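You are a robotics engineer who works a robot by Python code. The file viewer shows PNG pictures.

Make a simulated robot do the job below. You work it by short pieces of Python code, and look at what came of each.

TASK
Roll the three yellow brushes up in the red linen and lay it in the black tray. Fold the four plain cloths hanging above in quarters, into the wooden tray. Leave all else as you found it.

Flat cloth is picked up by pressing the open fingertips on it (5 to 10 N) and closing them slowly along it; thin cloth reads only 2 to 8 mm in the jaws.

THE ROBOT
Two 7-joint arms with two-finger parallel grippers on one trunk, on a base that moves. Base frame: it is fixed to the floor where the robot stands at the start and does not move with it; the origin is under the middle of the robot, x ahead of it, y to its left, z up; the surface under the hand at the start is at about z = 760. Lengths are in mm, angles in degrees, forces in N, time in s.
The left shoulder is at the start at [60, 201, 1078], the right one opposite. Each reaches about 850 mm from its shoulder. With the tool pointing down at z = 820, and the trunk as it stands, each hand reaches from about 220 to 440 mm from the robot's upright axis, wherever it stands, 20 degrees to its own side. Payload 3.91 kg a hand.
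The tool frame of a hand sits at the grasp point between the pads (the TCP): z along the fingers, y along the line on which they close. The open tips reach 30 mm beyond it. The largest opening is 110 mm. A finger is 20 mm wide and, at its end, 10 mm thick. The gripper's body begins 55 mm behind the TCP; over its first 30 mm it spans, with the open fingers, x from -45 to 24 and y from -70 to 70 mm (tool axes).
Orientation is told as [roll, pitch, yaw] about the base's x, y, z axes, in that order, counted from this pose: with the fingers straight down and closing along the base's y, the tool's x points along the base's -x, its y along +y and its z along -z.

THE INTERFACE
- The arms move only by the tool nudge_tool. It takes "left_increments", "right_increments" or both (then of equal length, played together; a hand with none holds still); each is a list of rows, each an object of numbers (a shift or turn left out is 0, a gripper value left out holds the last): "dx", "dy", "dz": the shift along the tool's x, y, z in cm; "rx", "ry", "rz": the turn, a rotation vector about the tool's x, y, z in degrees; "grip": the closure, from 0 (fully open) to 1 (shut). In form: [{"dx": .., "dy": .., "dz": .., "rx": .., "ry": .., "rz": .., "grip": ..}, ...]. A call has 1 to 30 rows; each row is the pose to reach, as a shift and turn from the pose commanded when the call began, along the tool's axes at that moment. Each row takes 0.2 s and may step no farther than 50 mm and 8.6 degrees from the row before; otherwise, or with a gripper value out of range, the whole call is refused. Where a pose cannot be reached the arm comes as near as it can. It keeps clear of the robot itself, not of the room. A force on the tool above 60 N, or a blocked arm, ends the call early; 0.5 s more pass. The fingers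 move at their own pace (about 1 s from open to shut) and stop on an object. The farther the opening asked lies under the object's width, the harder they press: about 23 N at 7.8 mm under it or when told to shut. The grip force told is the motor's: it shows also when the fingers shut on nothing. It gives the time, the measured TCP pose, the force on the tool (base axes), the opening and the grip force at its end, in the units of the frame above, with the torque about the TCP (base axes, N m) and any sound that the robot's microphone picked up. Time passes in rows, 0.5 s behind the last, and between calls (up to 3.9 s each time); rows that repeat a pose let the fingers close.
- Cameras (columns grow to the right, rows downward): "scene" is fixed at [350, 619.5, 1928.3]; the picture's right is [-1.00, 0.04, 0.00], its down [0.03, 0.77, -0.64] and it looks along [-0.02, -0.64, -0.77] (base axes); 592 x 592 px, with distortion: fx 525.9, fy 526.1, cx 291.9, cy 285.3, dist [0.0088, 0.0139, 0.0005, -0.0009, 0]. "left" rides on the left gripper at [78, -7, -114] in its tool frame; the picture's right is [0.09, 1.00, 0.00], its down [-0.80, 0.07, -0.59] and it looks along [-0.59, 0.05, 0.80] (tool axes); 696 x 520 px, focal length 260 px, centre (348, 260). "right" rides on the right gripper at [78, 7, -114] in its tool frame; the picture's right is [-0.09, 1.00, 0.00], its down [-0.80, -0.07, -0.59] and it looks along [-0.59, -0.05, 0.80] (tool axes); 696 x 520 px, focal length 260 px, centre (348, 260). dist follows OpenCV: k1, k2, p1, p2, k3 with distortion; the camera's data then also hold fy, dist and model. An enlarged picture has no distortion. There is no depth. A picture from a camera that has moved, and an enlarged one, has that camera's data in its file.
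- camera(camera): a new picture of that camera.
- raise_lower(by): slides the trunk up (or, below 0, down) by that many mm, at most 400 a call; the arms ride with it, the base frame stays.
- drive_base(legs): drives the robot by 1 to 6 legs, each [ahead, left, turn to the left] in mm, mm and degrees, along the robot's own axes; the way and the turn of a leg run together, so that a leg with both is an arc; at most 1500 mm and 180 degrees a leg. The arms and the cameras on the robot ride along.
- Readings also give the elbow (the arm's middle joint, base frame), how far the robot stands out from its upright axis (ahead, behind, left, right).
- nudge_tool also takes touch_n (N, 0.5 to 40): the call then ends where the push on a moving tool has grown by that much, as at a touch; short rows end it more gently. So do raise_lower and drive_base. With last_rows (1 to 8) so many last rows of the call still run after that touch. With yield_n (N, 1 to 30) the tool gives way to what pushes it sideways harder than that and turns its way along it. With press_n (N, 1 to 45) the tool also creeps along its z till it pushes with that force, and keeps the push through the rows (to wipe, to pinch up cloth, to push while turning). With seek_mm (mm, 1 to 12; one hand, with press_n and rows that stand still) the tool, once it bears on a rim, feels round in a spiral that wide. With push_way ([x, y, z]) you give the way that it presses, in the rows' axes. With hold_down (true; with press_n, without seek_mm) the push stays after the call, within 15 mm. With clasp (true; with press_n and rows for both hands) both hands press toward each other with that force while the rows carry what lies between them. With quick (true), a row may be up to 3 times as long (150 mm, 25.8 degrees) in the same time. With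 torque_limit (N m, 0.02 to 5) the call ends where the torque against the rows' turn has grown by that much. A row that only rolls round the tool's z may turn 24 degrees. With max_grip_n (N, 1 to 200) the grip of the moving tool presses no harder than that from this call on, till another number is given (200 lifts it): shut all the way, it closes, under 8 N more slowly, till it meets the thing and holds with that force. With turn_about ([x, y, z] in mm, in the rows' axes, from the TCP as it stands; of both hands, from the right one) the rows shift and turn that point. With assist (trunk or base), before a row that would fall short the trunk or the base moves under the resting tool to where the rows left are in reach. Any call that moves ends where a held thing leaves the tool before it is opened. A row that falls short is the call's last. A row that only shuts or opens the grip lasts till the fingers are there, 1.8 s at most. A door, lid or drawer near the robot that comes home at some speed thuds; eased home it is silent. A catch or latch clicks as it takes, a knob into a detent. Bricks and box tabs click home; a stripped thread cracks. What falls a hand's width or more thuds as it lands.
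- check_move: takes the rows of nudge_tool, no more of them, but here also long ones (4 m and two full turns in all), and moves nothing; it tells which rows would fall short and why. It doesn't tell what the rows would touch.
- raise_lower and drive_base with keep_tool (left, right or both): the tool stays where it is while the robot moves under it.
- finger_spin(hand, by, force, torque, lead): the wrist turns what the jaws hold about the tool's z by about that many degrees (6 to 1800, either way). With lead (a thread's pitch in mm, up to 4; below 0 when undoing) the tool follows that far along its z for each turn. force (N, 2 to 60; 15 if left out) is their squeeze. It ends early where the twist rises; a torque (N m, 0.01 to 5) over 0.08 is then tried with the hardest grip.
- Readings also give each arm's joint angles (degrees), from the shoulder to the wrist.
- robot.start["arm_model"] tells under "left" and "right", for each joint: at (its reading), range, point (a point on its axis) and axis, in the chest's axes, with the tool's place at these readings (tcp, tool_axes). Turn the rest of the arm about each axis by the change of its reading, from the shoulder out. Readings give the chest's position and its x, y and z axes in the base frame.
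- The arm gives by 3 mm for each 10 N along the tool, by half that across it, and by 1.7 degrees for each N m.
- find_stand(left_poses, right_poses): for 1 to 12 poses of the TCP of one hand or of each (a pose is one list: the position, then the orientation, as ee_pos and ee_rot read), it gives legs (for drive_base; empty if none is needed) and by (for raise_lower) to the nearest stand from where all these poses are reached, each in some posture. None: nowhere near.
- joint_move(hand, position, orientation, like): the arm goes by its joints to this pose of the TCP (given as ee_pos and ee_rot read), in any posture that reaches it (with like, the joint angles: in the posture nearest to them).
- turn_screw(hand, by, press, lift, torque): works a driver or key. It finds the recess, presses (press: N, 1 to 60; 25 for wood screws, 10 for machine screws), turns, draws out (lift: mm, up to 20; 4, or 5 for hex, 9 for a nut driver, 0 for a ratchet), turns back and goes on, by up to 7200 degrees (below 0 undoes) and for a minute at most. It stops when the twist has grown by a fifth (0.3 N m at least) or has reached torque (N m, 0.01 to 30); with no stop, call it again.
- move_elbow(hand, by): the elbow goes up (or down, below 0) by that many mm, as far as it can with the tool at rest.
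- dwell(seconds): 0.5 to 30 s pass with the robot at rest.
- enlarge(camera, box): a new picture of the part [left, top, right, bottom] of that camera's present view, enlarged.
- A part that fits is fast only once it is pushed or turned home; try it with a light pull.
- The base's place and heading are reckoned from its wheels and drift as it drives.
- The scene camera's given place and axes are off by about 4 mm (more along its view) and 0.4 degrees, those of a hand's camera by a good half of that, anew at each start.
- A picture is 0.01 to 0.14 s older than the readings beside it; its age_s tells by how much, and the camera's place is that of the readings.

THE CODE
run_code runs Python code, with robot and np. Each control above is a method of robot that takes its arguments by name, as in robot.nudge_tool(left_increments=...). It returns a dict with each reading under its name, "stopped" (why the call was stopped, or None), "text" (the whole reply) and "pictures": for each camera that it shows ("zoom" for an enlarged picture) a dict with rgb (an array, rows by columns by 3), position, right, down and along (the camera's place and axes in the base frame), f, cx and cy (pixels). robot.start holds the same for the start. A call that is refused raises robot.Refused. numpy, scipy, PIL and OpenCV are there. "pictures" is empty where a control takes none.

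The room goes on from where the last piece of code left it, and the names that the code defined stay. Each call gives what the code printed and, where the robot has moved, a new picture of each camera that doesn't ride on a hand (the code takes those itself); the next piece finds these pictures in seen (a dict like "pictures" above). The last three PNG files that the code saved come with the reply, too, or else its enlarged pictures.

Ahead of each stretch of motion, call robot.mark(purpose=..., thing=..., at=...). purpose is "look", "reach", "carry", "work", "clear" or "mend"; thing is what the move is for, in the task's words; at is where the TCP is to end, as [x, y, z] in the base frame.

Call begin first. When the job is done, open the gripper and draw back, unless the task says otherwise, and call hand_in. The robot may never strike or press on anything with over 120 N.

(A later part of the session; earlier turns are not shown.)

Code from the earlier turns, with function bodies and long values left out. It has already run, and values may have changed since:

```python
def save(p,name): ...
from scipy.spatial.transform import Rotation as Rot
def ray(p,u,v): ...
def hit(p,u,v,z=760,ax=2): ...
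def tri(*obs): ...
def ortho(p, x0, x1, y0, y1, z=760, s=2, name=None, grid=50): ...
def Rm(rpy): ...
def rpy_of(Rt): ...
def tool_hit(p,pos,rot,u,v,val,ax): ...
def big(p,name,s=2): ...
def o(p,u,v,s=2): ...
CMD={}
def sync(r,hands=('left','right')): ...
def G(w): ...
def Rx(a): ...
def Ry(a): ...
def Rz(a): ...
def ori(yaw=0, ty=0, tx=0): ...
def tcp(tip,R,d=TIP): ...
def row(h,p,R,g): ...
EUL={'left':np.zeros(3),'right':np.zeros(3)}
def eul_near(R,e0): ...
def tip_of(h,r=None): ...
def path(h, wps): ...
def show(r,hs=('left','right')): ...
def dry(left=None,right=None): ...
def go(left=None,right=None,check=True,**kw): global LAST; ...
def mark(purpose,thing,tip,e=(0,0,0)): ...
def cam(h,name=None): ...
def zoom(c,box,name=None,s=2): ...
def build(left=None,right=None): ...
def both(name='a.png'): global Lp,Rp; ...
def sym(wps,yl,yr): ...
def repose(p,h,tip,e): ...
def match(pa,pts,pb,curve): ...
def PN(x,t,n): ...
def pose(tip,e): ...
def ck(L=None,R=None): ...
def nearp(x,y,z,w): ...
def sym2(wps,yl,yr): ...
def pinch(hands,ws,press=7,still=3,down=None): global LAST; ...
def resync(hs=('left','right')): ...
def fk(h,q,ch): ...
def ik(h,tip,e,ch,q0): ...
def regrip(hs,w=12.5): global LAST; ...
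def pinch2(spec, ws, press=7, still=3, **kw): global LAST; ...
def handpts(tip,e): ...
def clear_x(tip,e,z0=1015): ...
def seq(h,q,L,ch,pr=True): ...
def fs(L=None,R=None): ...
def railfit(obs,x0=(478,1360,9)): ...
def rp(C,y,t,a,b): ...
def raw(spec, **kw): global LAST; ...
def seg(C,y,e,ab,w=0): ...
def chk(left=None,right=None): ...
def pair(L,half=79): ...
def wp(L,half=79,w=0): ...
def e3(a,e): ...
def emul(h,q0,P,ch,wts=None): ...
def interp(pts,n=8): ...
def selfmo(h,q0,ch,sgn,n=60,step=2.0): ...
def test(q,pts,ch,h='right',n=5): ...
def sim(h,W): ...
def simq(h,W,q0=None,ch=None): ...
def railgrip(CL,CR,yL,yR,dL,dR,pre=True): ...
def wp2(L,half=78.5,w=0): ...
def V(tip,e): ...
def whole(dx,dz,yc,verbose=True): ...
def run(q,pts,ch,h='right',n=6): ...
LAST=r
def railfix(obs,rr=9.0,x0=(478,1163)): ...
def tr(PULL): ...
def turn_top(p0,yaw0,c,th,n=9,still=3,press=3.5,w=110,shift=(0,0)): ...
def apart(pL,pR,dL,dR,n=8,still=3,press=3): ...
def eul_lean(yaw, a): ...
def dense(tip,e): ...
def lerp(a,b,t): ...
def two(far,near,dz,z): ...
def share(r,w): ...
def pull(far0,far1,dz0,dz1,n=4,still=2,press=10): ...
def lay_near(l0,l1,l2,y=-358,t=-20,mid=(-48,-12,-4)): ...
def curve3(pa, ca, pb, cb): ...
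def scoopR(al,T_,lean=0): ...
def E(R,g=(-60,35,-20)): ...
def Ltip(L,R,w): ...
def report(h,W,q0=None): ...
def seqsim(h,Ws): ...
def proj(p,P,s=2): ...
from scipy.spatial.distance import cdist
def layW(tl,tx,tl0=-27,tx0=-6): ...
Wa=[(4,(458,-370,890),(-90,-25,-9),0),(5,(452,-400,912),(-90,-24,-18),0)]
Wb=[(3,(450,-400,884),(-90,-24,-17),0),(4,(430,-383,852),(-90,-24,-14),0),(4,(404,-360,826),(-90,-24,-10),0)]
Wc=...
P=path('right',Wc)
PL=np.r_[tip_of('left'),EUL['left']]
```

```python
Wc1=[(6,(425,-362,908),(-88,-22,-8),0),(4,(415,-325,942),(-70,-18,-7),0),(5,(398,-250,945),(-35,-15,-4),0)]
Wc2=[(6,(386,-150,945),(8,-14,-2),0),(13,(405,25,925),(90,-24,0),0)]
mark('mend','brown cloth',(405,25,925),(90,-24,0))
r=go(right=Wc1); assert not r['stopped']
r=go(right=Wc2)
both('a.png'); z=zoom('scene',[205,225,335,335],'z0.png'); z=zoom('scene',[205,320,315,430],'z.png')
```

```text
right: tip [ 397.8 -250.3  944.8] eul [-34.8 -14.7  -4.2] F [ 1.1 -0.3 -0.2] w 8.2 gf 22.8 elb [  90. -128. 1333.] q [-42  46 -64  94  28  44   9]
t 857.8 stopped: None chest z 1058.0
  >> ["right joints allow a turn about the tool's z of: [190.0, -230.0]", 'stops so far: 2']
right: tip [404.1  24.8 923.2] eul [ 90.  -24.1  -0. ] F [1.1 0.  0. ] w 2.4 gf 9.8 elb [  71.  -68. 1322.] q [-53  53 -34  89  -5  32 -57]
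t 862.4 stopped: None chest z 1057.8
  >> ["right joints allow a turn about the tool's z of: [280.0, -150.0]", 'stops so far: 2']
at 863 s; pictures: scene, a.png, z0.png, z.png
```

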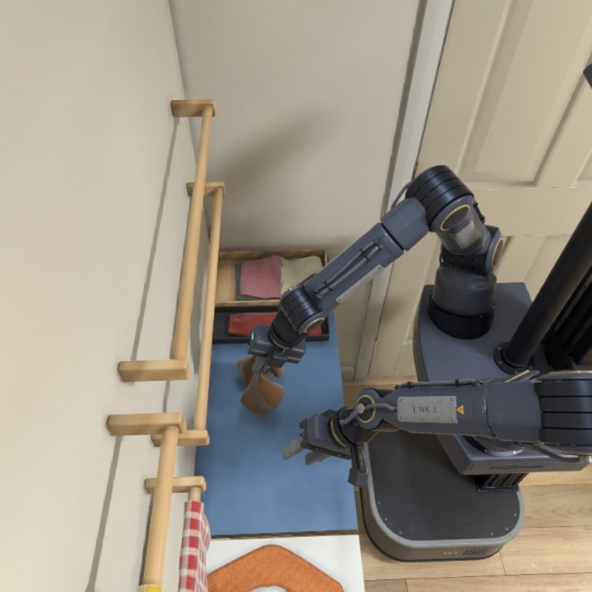

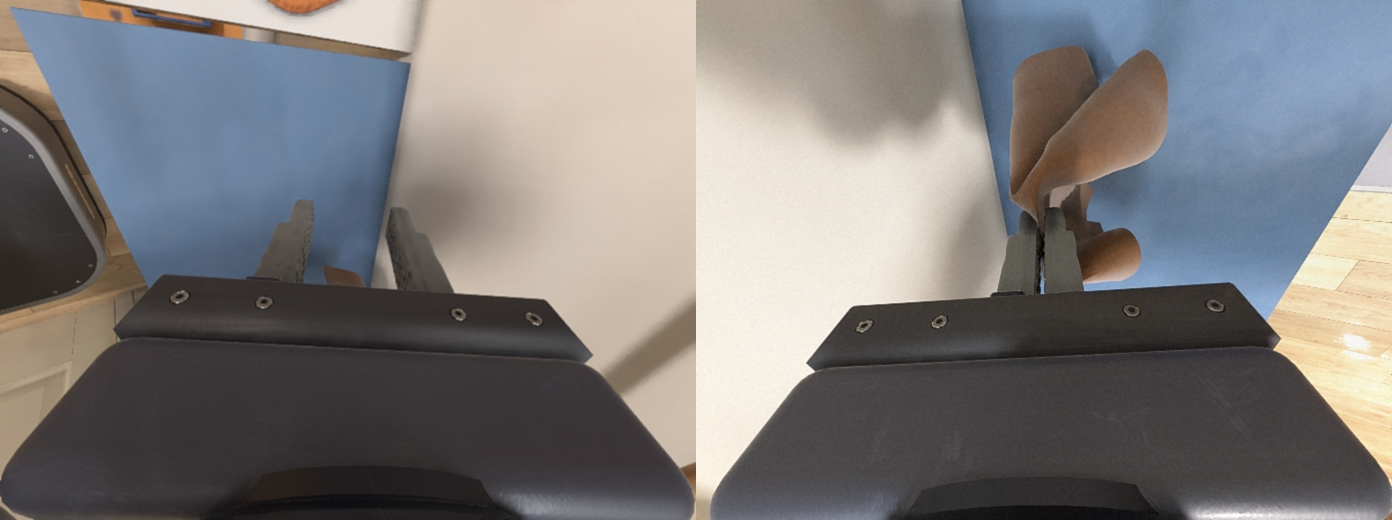

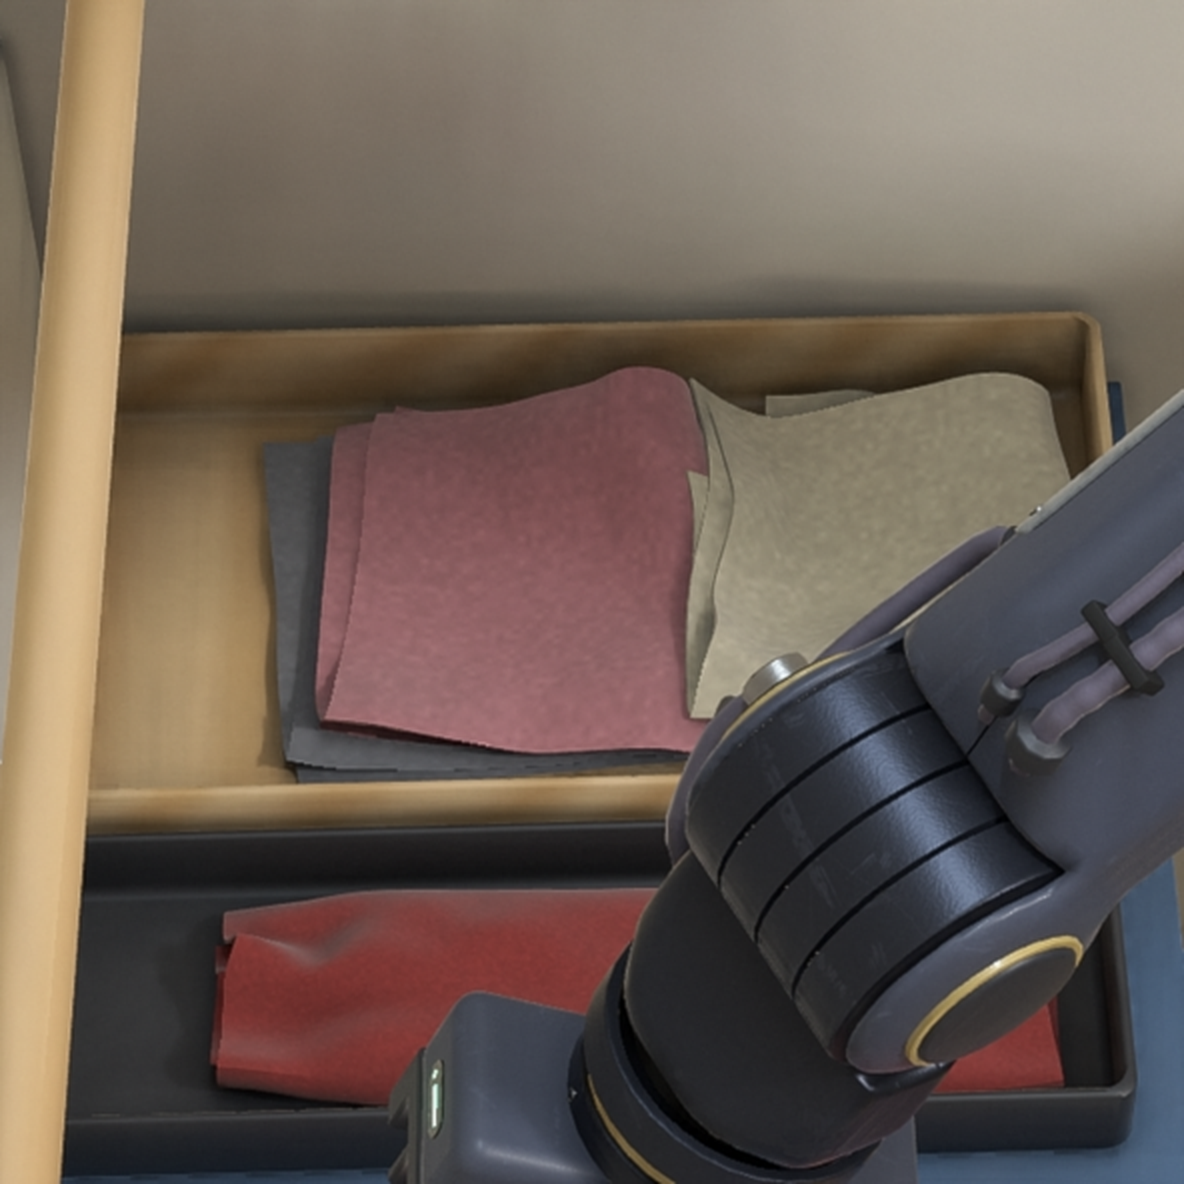

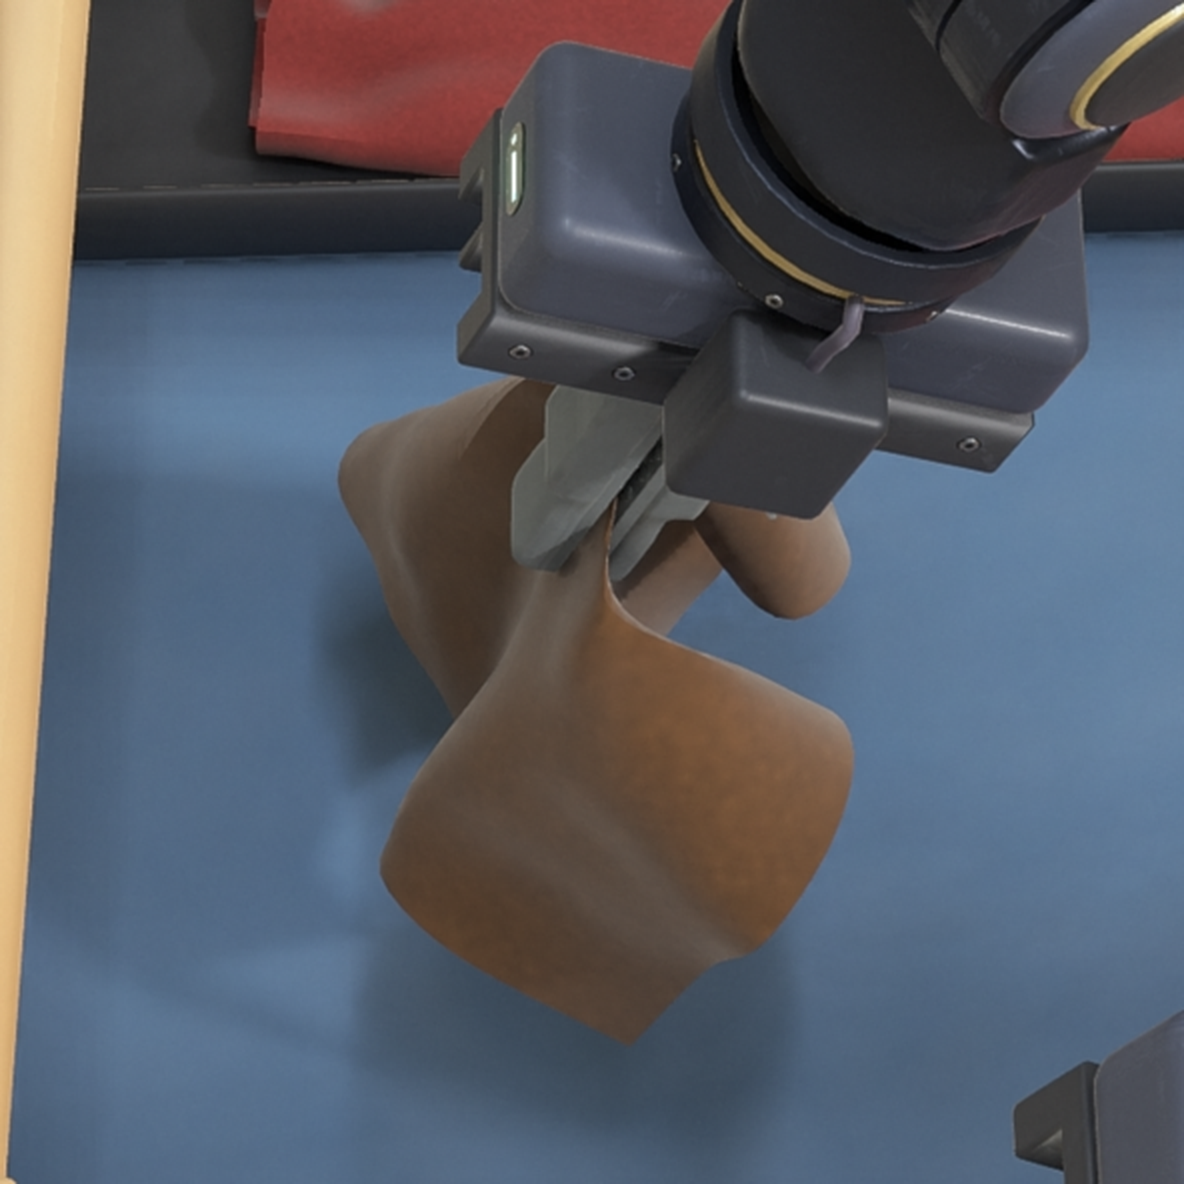

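```python
zr=zoom('right',[260,30,520,295],'zr.png'); z=zoom('scene',[230,350,295,420],'z.png'); zl=zoom('left',[280,220,420,310],'zl.png')
```

```text
at 863 s; pictures: zr.png, z.png, zl.png
```

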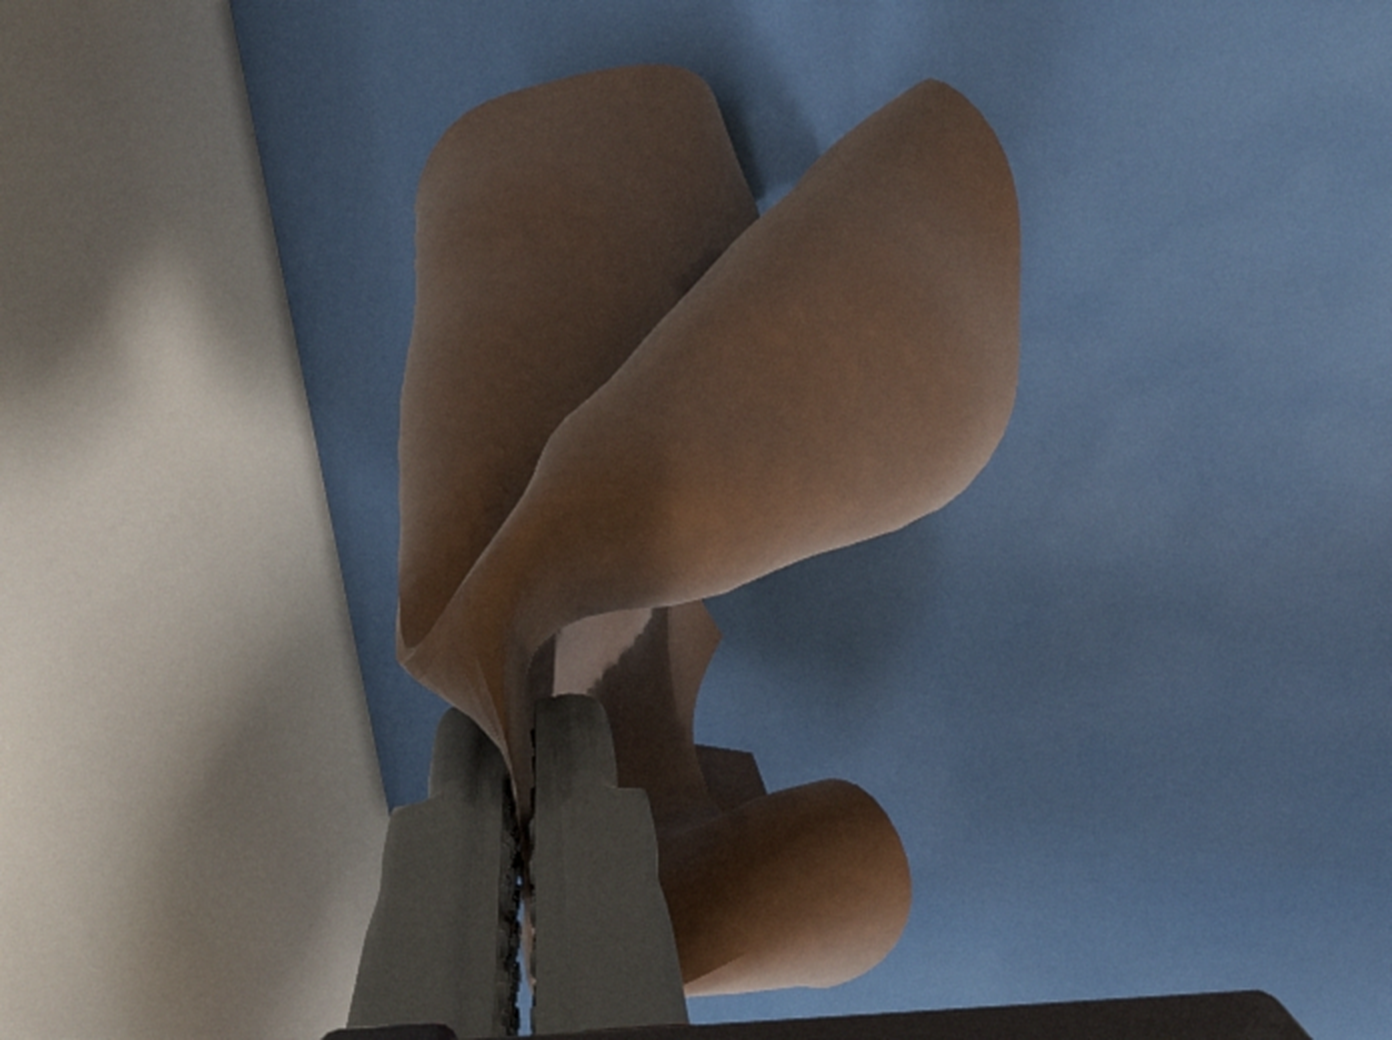

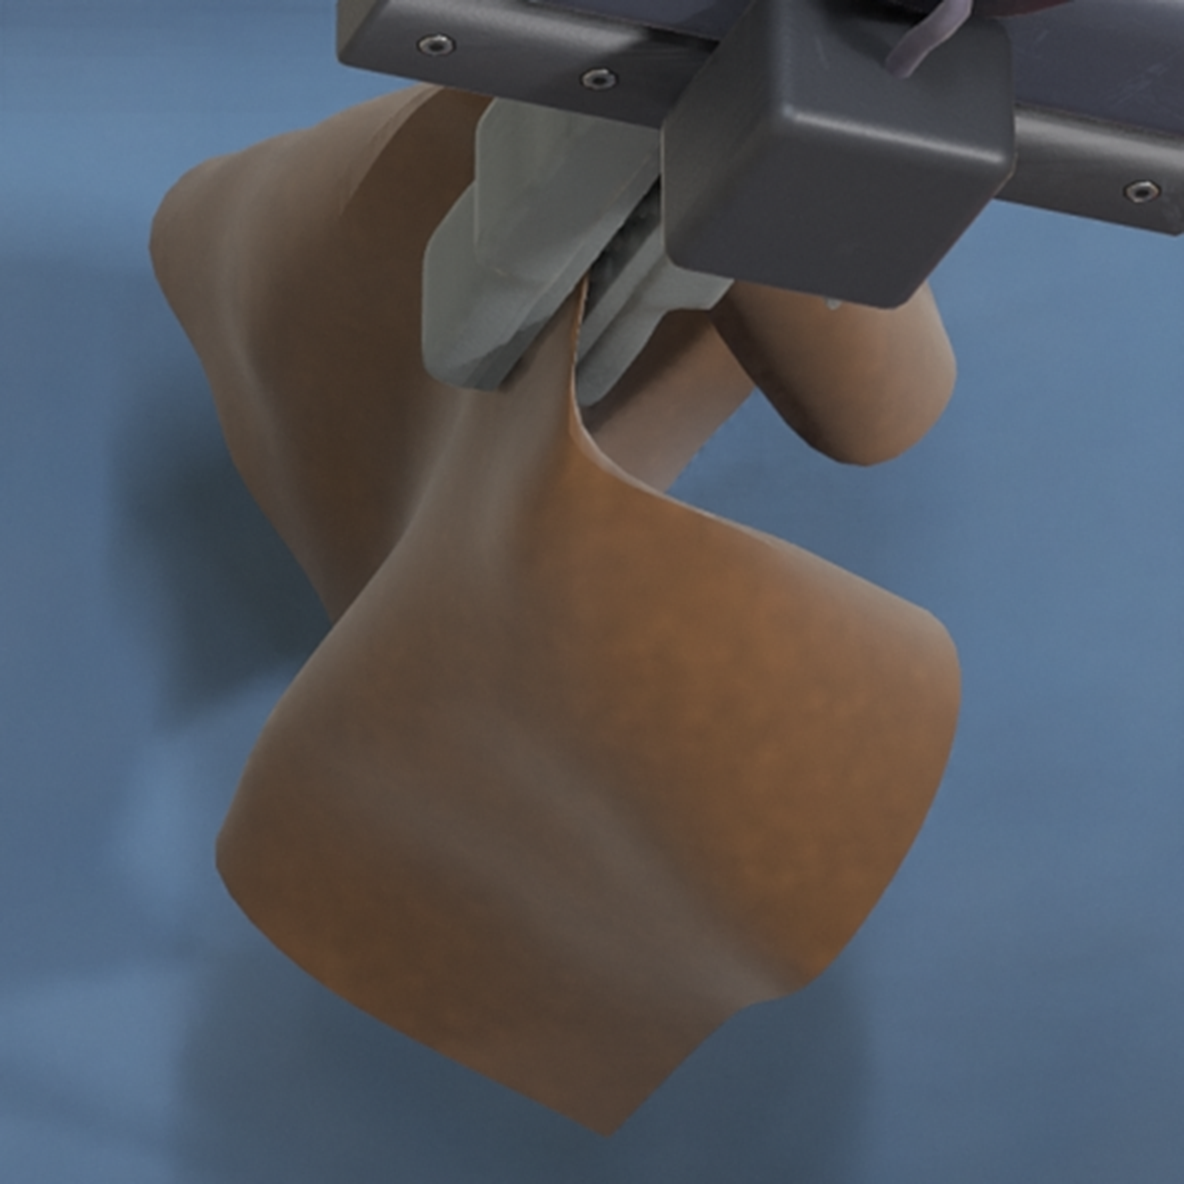

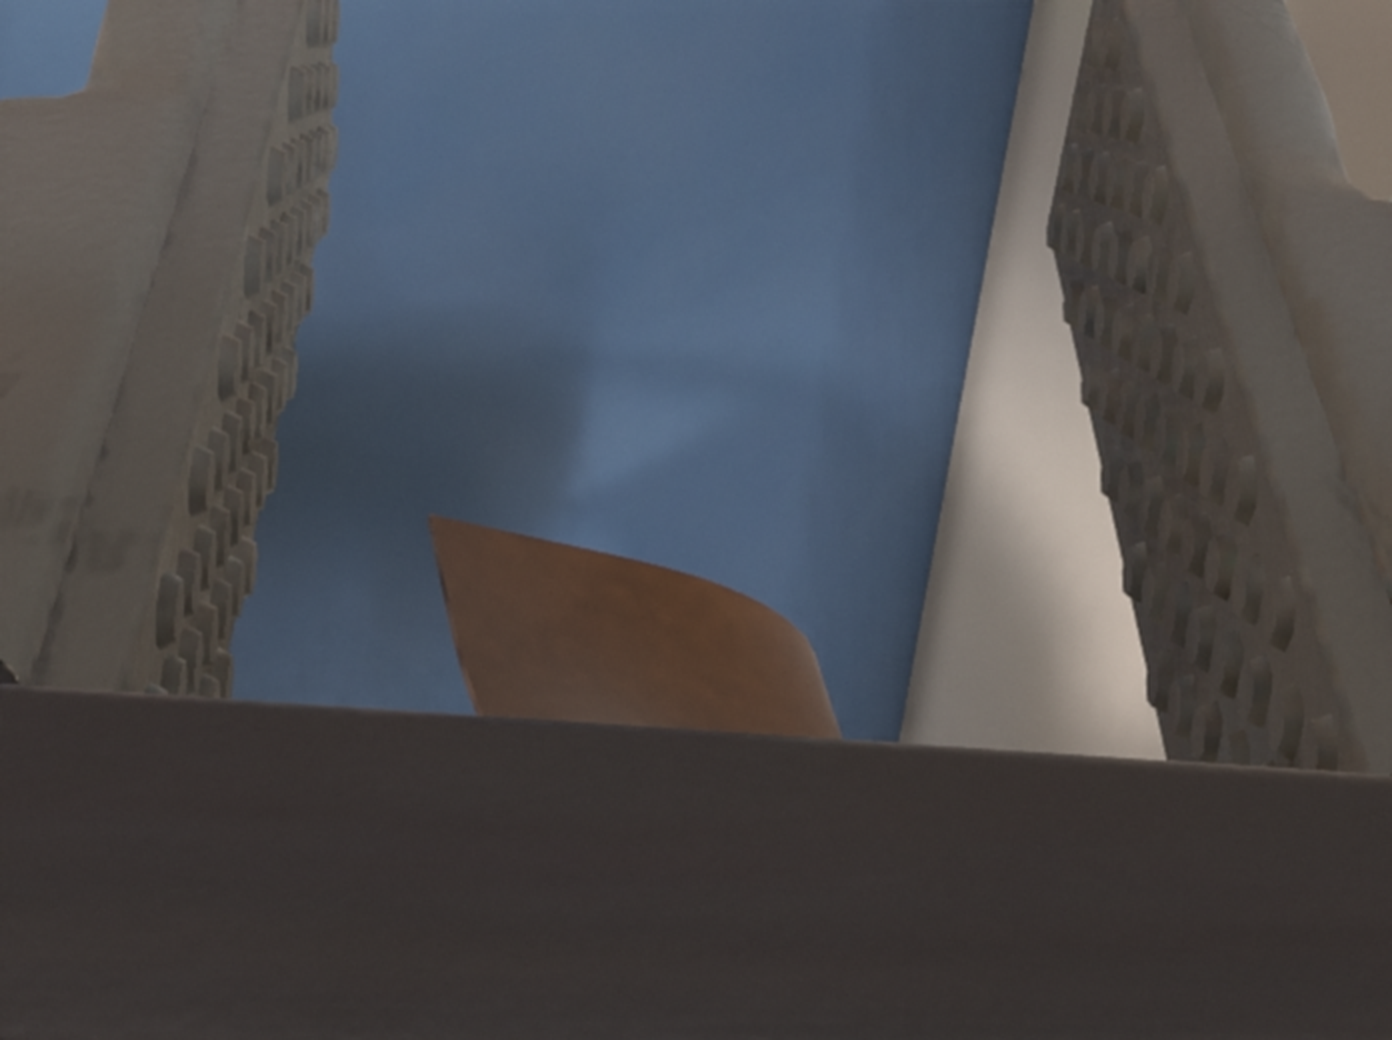

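```python
print('corner',tri(o(z,608,1135),o(zl,430,515)))
print('side edge'); curve3(zl,[(520,535),(620,557),(720,588),(795,630)],z,[(608,1135),(480,1070),(350,1003),(270,940),(217,860),(240,780)]);
print('hem'); curve3(zl,[(445,590),(462,660),(478,712)],z,[(608,1135),(690,1055),(750,1005),(800,992),(870,910),(940,790),(960,690)]);
print('ridge end',tri(o(z,960,680),o(zr,910,890)))
print('near lobe',tri(o(z,955,375),o(zr,1015,400)),tri(o(z,865,465),o(zr,930,515)))
print('far lobe',tri(o(z,152,245),o(zr,430,160)))
for q in [(760,215),(720,635),(752,752),(660,65),(930,80)]:
    print(q,[hit(zr,q[0]/2,q[1]/2,zz).round().tolist() for zz in (762,800,840)])
```

```text
corner (array([395.9,  82.1, 810.4]), [1.9, 1.9])
side edge
(520, 535) [432.3  46.1 781.8] [0.8, 0.8] [ 351. 1004.]
(620, 557) [430.3  61.6 810.9] [1.5, 1.5] [ 353. 1005.]
(720, 588) [428.1  74.9 837.2] [1.5, 1.5] [ 356. 1006.]
(795, 630) [425.5  83.9 856.8] [0.3, 0.3] [ 360. 1008.]
hem
(445, 590) [390.3  83.  824.3] [0.0, 0.0] [ 638. 1106.]
(462, 660) [383.9  84.  838.8] [0.0, 0.0] [ 682. 1063.]
(478, 712) [379.1  85.6 850. ] [0.0, 0.0] [ 715. 1034.]
ridge end (array([346.4,  58.5, 893.3]), [0.6, 0.6])
near lobe (array([345.1, -12.2, 849.7]), [0.1, 0.1]) (array([356.6,   4.9, 855.6]), [1.1, 1.1])
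far lobe (array([460.1, -51.8, 827.8]), [1.6, 1.6])
(760, 215) [[411.0, -35.0, 762.0], [401.0, -37.0, 800.0], [391.0, -40.0, 840.0]]
(720, 635) [[418.0, 70.0, 762.0], [408.0, 54.0, 800.0], [397.0, 37.0, 840.0]]
(752, 752) [[407.0, 108.0, 762.0], [398.0, 87.0, 800.0], [389.0, 65.0, 840.0]]
(660, 65) [[435.0, -65.0, 762.0], [422.0, -64.0, 800.0], [409.0, -62.0, 840.0]]
(930, 80) [[375.0, -57.0, 762.0], [371.0, -56.0, 800.0], [366.0, -56.0, 840.0]]
at 863 s; pictures: none, as the robot has not moved
```

```python
W=[(7,(395,15,1015),(90,-22,0),0)]
sim('right',W)
mark('mend','brown cloth',W[-1][1],W[-1][2])
r=go(right=W)
both('a.png'); z=zoom('scene',[220,320,310,410],'z.png'); zr=zoom('right',[240,10,540,295],'zr.png')
```

```text
right elb y -102..-71 x<=69 z>=1324 end [  43. -102. 1352.] qend [-55  44 -35  83  -6  48 -60] qmin [-55  44 -35  83  -6  34 -60] qmax [-53  53 -34  88  -5  48 -57]
right: tip [ 394.    14.8 1013.8] eul [ 90.2 -22.2  -0.1] F [ 1.1 -0.1 -0.3] w 2.4 gf 10.5 elb [  40. -102. 1352.] q [-56  44 -36  84  -5  48 -60]
t 865.1 stopped: None chest z 1057.8
  >> ["right joints allow a turn about the tool's z of: [270.0, -130.0]", 'stops so far: 2']
at 866 s; pictures: scene, a.png, z.png, zr.png
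```

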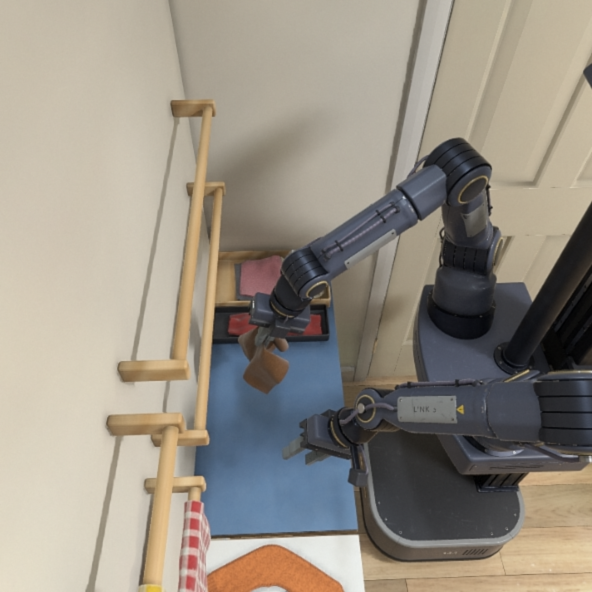

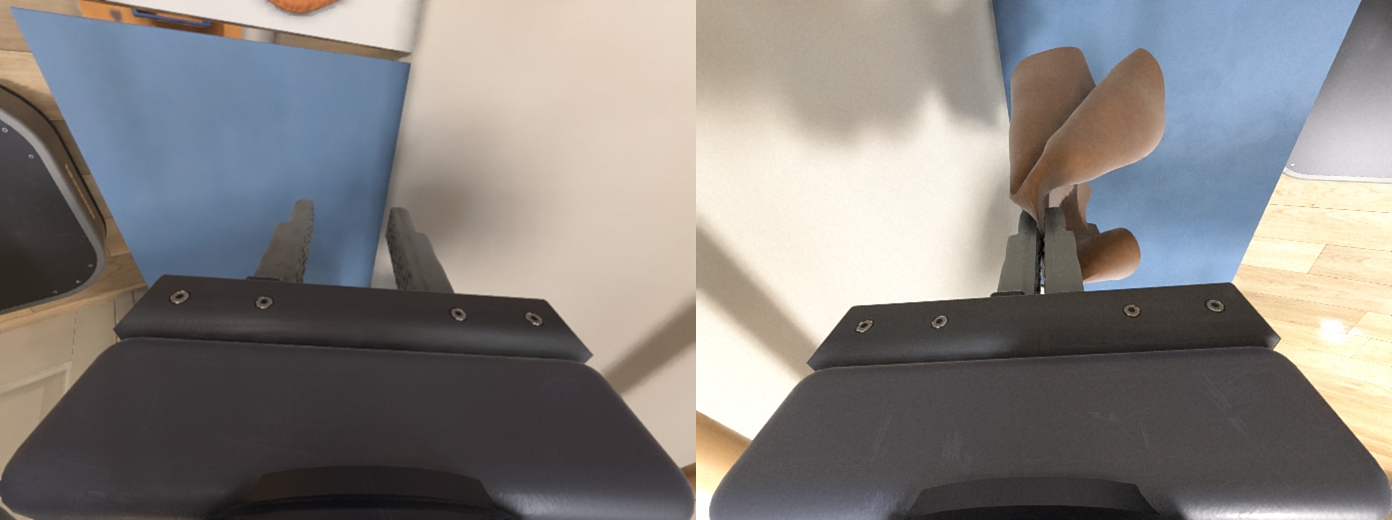

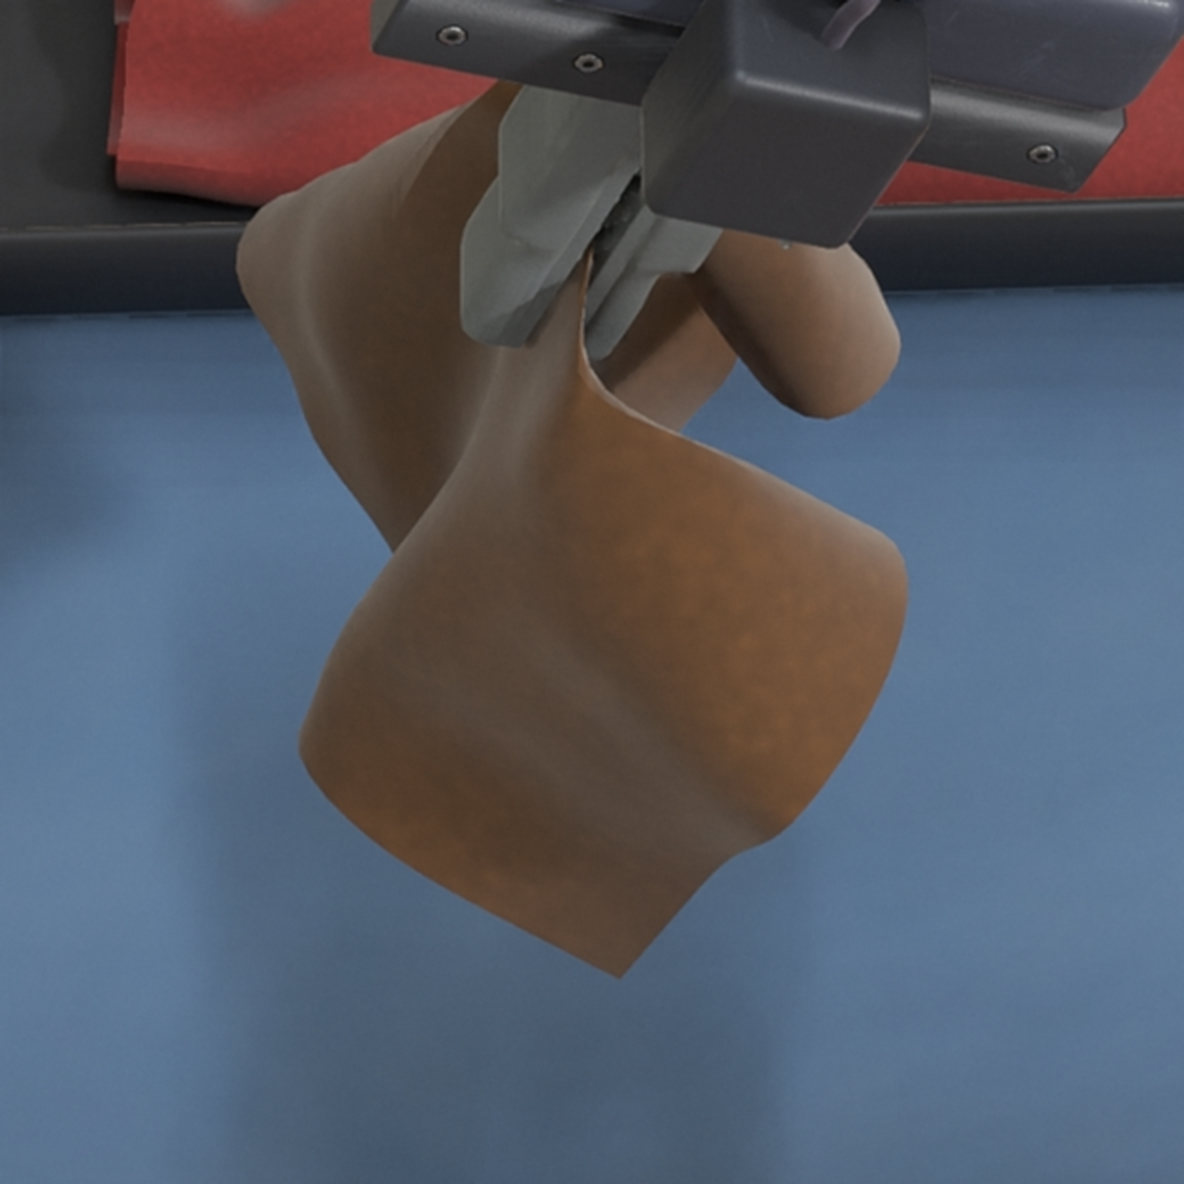

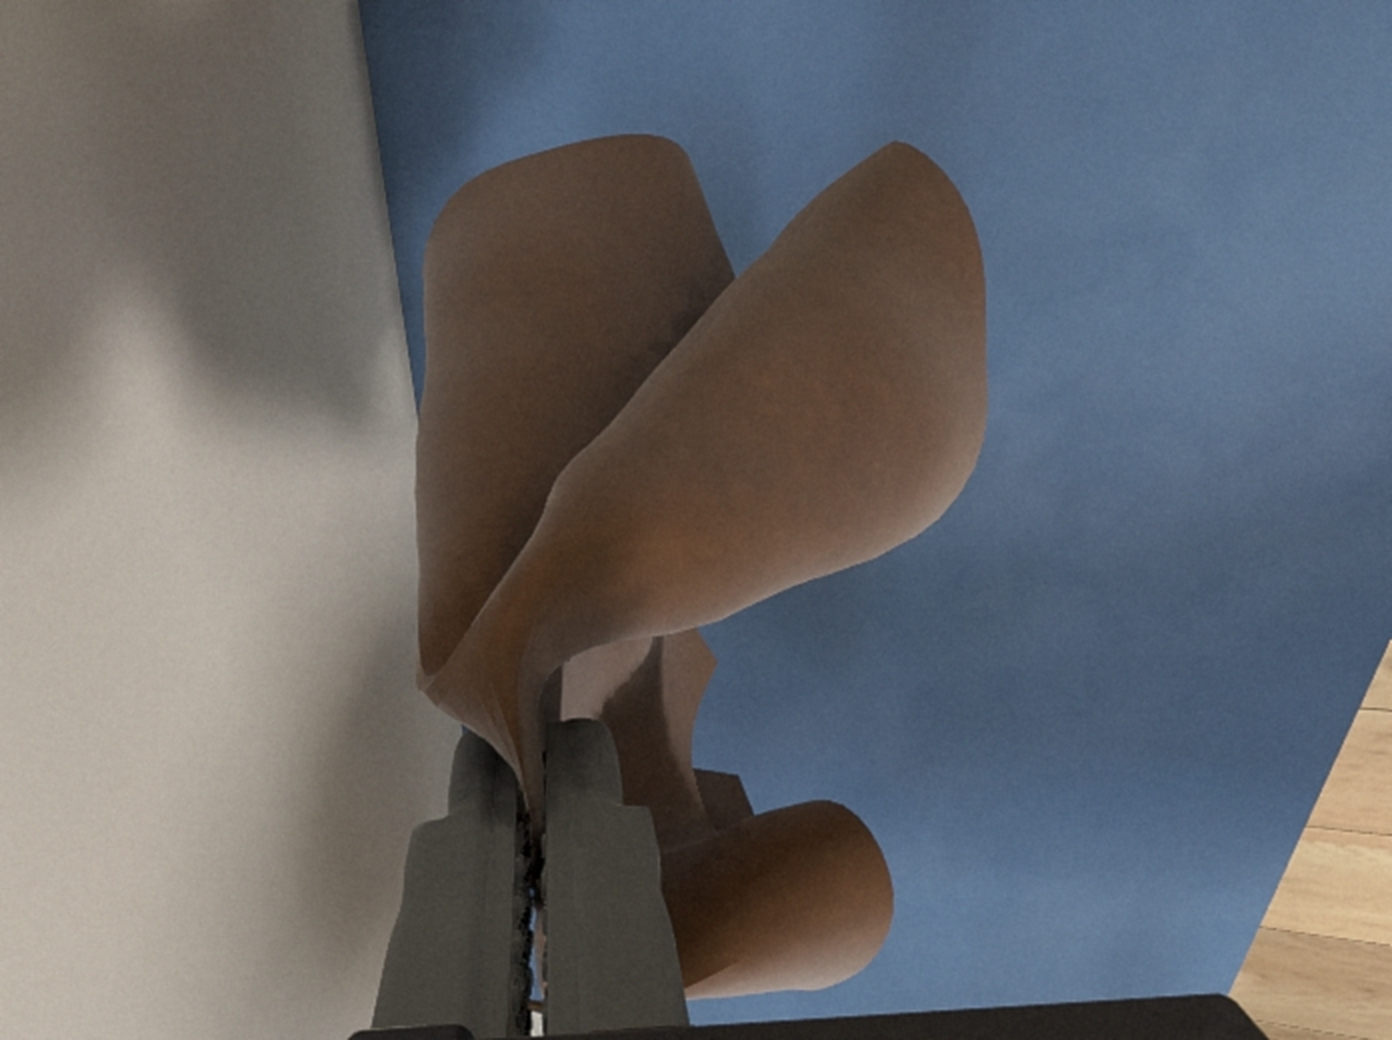

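```python
C1=tri(o(z,620,978),o(zr,738,775)); print(C1); C1=C1[0]
def levelR(az,pitch,roll=0):
    a,p=np.radians(az),np.radians(pitch)
    z_=np.array([np.cos(p)*np.cos(a),np.cos(p)*np.sin(a),-np.sin(p)]); x_=np.array([-np.sin(p)*np.cos(a),-np.sin(p)*np.sin(a),-np.cos(p)])
    R=np.c_[x_,np.cross(z_,x_),z_]; return R@Rot.from_rotvec([0,0,np.radians(roll)]).as_matrix()
for az,pt in ((-25,20),(-25,30),(-35,20),(-15,25)):
    R=levelR(az,pt); e=E(R,(-50,-55,-40)); print(az,pt,e.round(1))
    tip=C1-R[:,2]*75+[0,0,10]
    W=[(8,(300,190,945),(np.array(EUL['left'])+e)/2,36),(8,tip,e,30),(5,C1+R[:,2]*12+[0,0,12],e,30)]
    E_,Q,P=simq('left',W); print('  elb',E_[-1].round(),'q',Q[15].round(),Q[-1].round(),'dq',np.abs(np.diff(Q,axis=0)).max().round(),'qmax',np.abs(Q).max(0).round())
    PR=np.r_[tip_of('right'),EUL['right']]; print('  gap',min(round(cdist(dense(PR[:3],PR[3:6]),dense(v[:3],v[3:6])).min()) for v in P),'zmin',min(handpts(v[:3],v[3:6])[:,2].min() for v in P).round())
```

```text
(array([383.9,  71.6, 901.7]), [0.7, 0.7])
-25 20 [-53.7 -58.4 -49.3]
  elb [ 123.  461. 1033.] q [  61.   72.   68.  142. -170.   55.   85.] [  50.   79.   64.  126. -172.   51.   84.] dq 16.0 qmax [ 69.  79.  70. 143. 172.  55.  85.]
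  gap 56 zmin 852.0
-25 30 [-43.  -51.7 -36.2]
  elb [ 138.  437. 1133.] q [  51.   51.   67.  138. -151.   47.   94.] [  41.   63.   58.  124. -155.   47.   90.] dq 14.0 qmax [ 59.  63.  68. 140. 155.  48.  94.]
  gap 33 zmin 877.0
-35 20 [-64.  -50.3 -57.6]
  elb [  91.  479. 1000.] q [  71.   75.   75.  136. -157.   34.   65.] [  57.   83.   70.  123. -161.   36.   64.] dq 15.0 qmax [ 76.  83.  75. 138. 161.  37.  65.]
  gap 64 zmin 852.0
-15 25 [-32.4 -61.1 -29. ]
  elb [ 164.  411. 1128.] q [  39.   58.   59.  142. -160.   71.  107.] [  34.   66.   54.  126. -164.   63.  104.] dq 15.0 qmax [ 51.  66.  60. 144. 164.  71. 107.]
  gap 39 zmin 864.0
at 866 s; pictures: none, as the robot has not moved
```

```python
RL=levelR(-33,24); eLc=E(RL,(-50,-55,-40)); print(eLc)
tip=C1-RL[:,2]*78+[0,0,6]
W=[(8,(305,190,945),(np.array(EUL['left'])+eLc)/2,36),(8,tip,eLc,28)]
sim('left',W)
mark('mend','brown cloth',tip,eLc)
r=go(left=W)
both('a.png'); z=zoom('scene',[220,320,310,410],'z.png'); zl=zoom('left',[160,20,540,305],'zl.png')
```

```text
[-57.9 -50.  -50.7]
left elb y 347..514 x<=31 z>=1085 end [  32.  514. 1086.] qend [  67   67   73  137 -155   37   73] qmin [  24   15   25  127 -155   10   -9] qmax [ 69  67  73 138 -95  37  73]
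left: tip [323.4 110.7 940.4] eul [-58.1 -49.8 -50.9] F [ 0.  -0.2  0. ] w 28.6 gf 0.1 elb [  29.  516. 1071.] q [  68   69   76  138 -152   38   68]
t 869.5 stopped: None chest z 1057.1
  >> ["left joints allow a turn about the tool's z of: [260.0, -150.0]", 'stops so far: 2']
at 869 s; pictures: scene, a.png, z.png, zl.png
```

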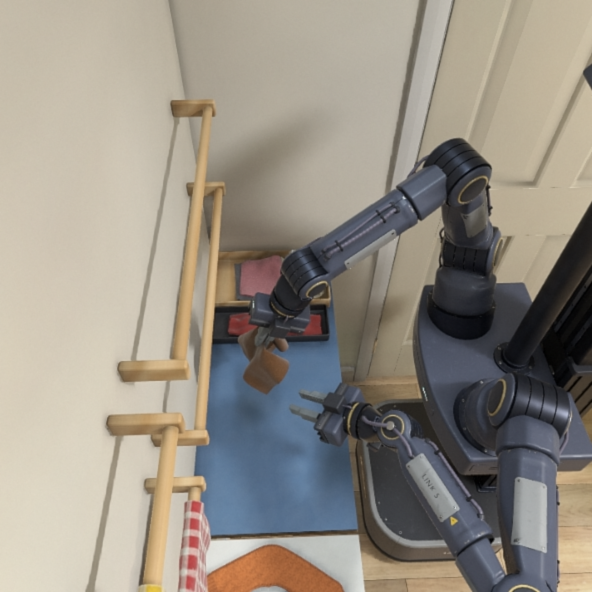

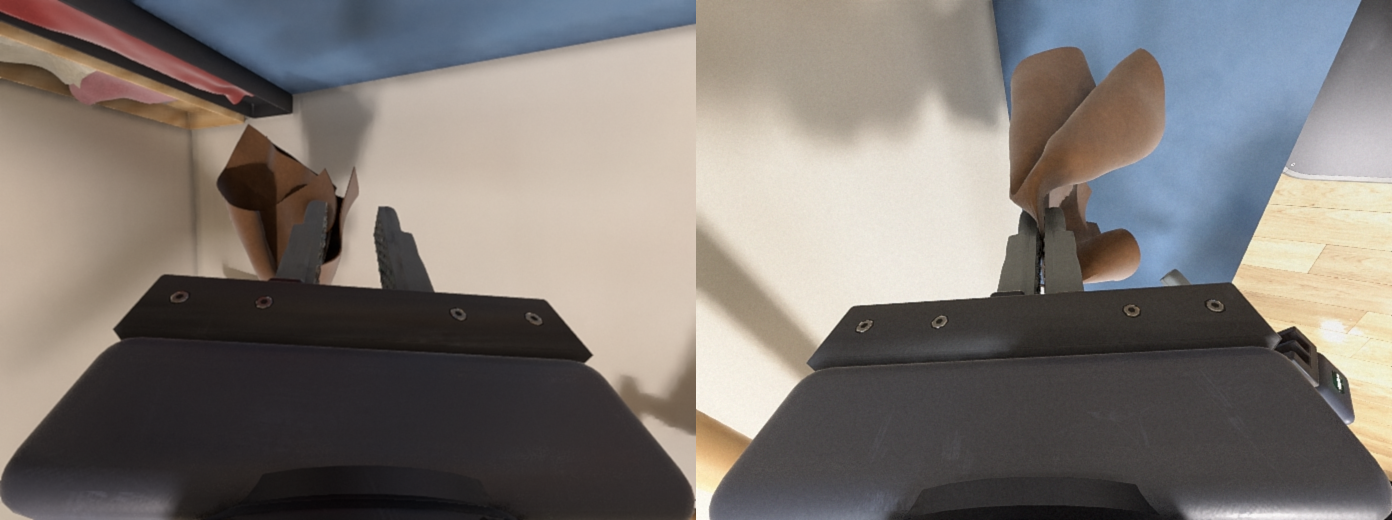

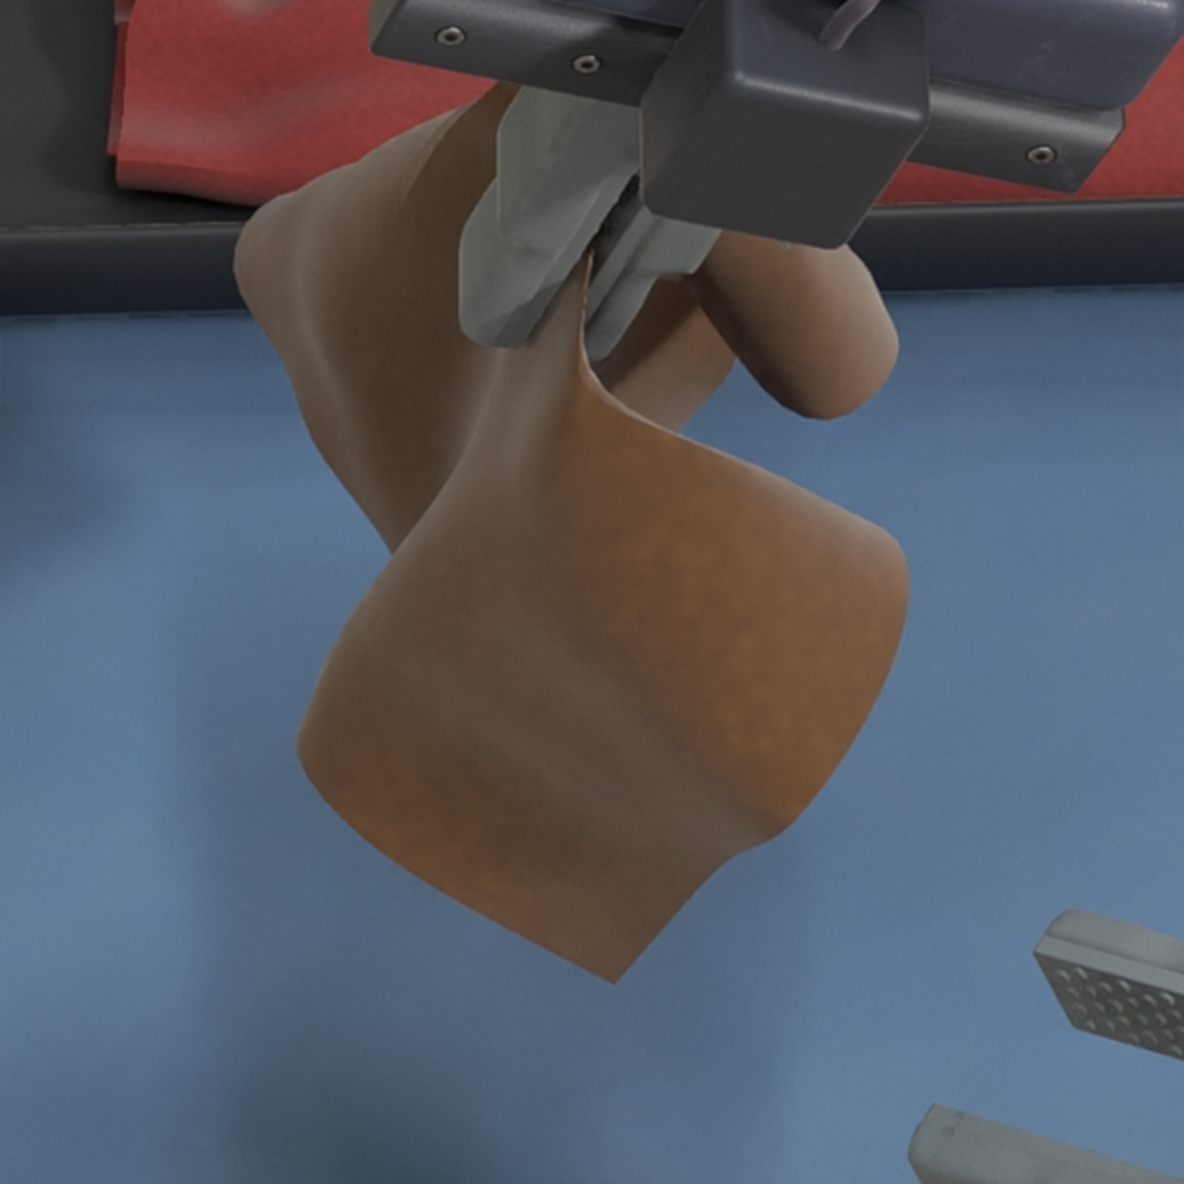

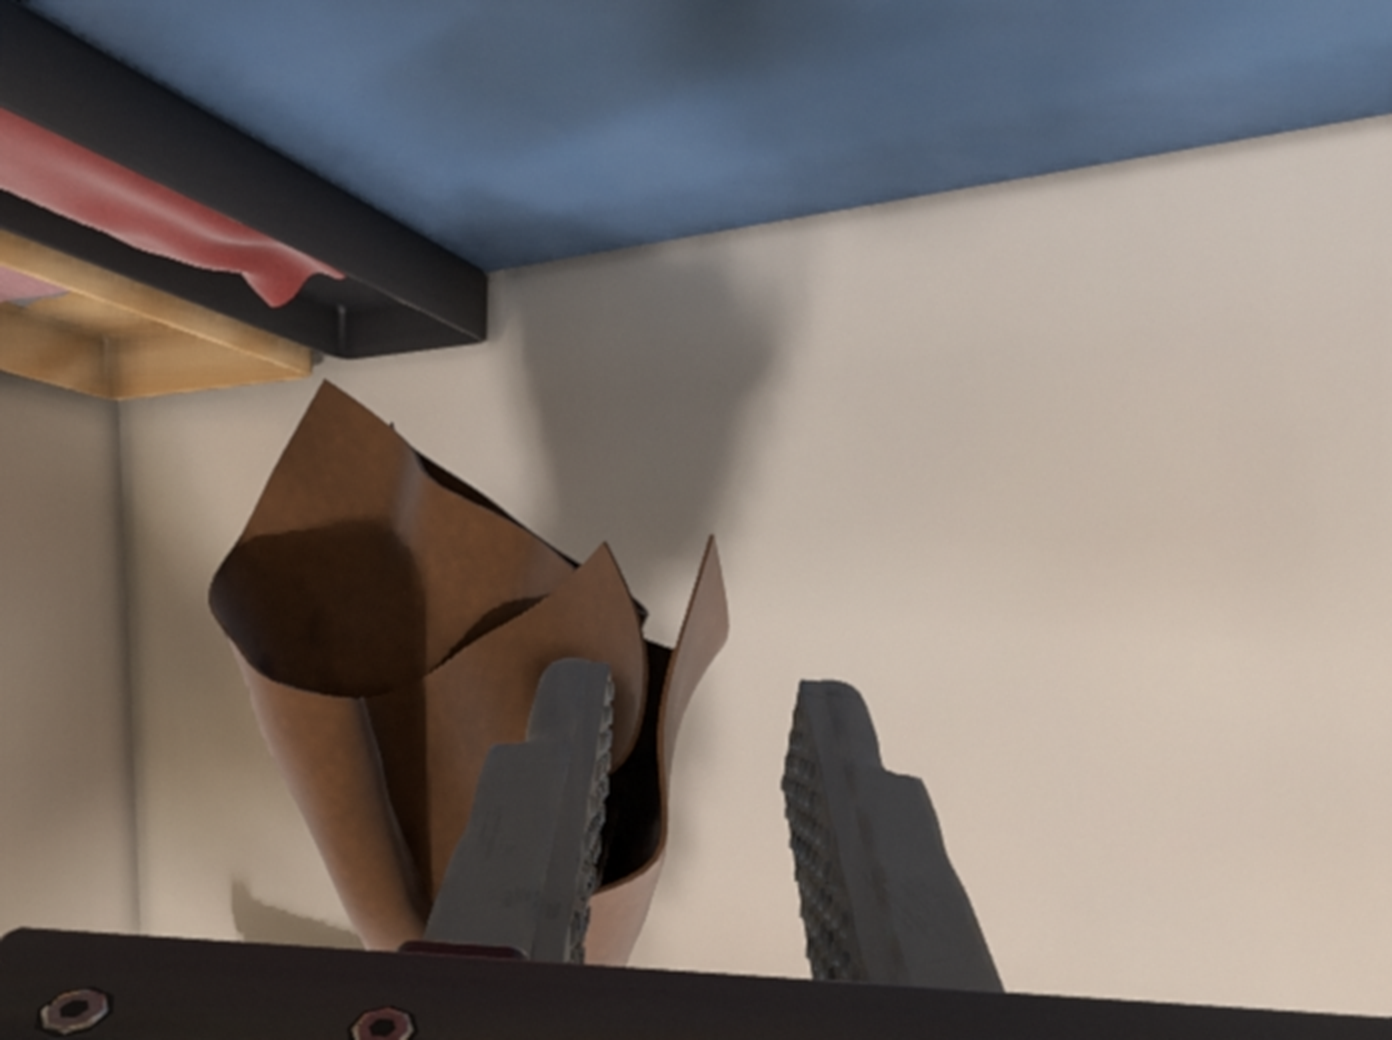

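```python
zl2=zoom('left',[300,150,410,270],'zl.png')
C1=tri(o(z,614,983),o(zl,712,537)); print('C1',C1); C1=C1[0]
print('C2',tri(o(zr,716,662),o(zl,605,543)))
print('hem'); H=curve3(zl,[(697,580),(680,635),(667,690),(662,760),(664,830)],z,[(614,983),(690,900),(735,857),(785,830),(850,750),(895,660),(908,590)])
print('side'); S_=curve3(zl,[(720,575),(727,610),(728,635)],z,[(614,983),(500,922),(390,858),(330,805),(298,748),(320,680)])
R_=CMD['left'][1]; t_=tip_of('left',LAST)
for nm,P in (('C1',[C1]),('hem',H),('side',S_)): print(nm,((np.array(P)-t_)@R_).round(1).tolist())
```

```text
C1 (array([385.1,  73. , 898.8]), [1.9, 1.9])
C2 (array([392.2,  39.2, 898.7]), [0.2, 0.2])
hem
(697, 580) [382.   73.7 908.2] [0.0, 0.0] [626. 970.]
(680, 635) [375.8  74.  921.1] [0.0, 0.0] [661. 931.]
(667, 690) [370.5  75.  933.7] [0.0, 0.0] [692. 898.]
(662, 760) [365.2  78.4 949.2] [0.0, 0.0] [723. 869.]
(664, 830) [360.6  83.2 964. ] [0.0, 0.0] [750. 849.]
side
(720, 575) [384.6  76.9 907.1] [1.4, 1.4] [614. 983.]
(727, 610) [384.1  80.4 914.8] [0.8, 0.8] [614. 983.]
(728, 635) [383.6  82.4 920.1] [0.0, 0.0] [614. 983.]
C1 [[8.6, 2.0, 82.9]]
hem [[1.3, 0.9, 76.4], [-8.4, -2.2, 66.2], [-17.9, -4.3, 56.5], [-29.4, -4.3, 44.5], [-40.3, -2.8, 32.5]]
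side [[2.0, 5.0, 77.2], [-4.0, 7.7, 71.9], [-8.3, 9.1, 68.4]]
at 869 s; pictures: zl.png
```

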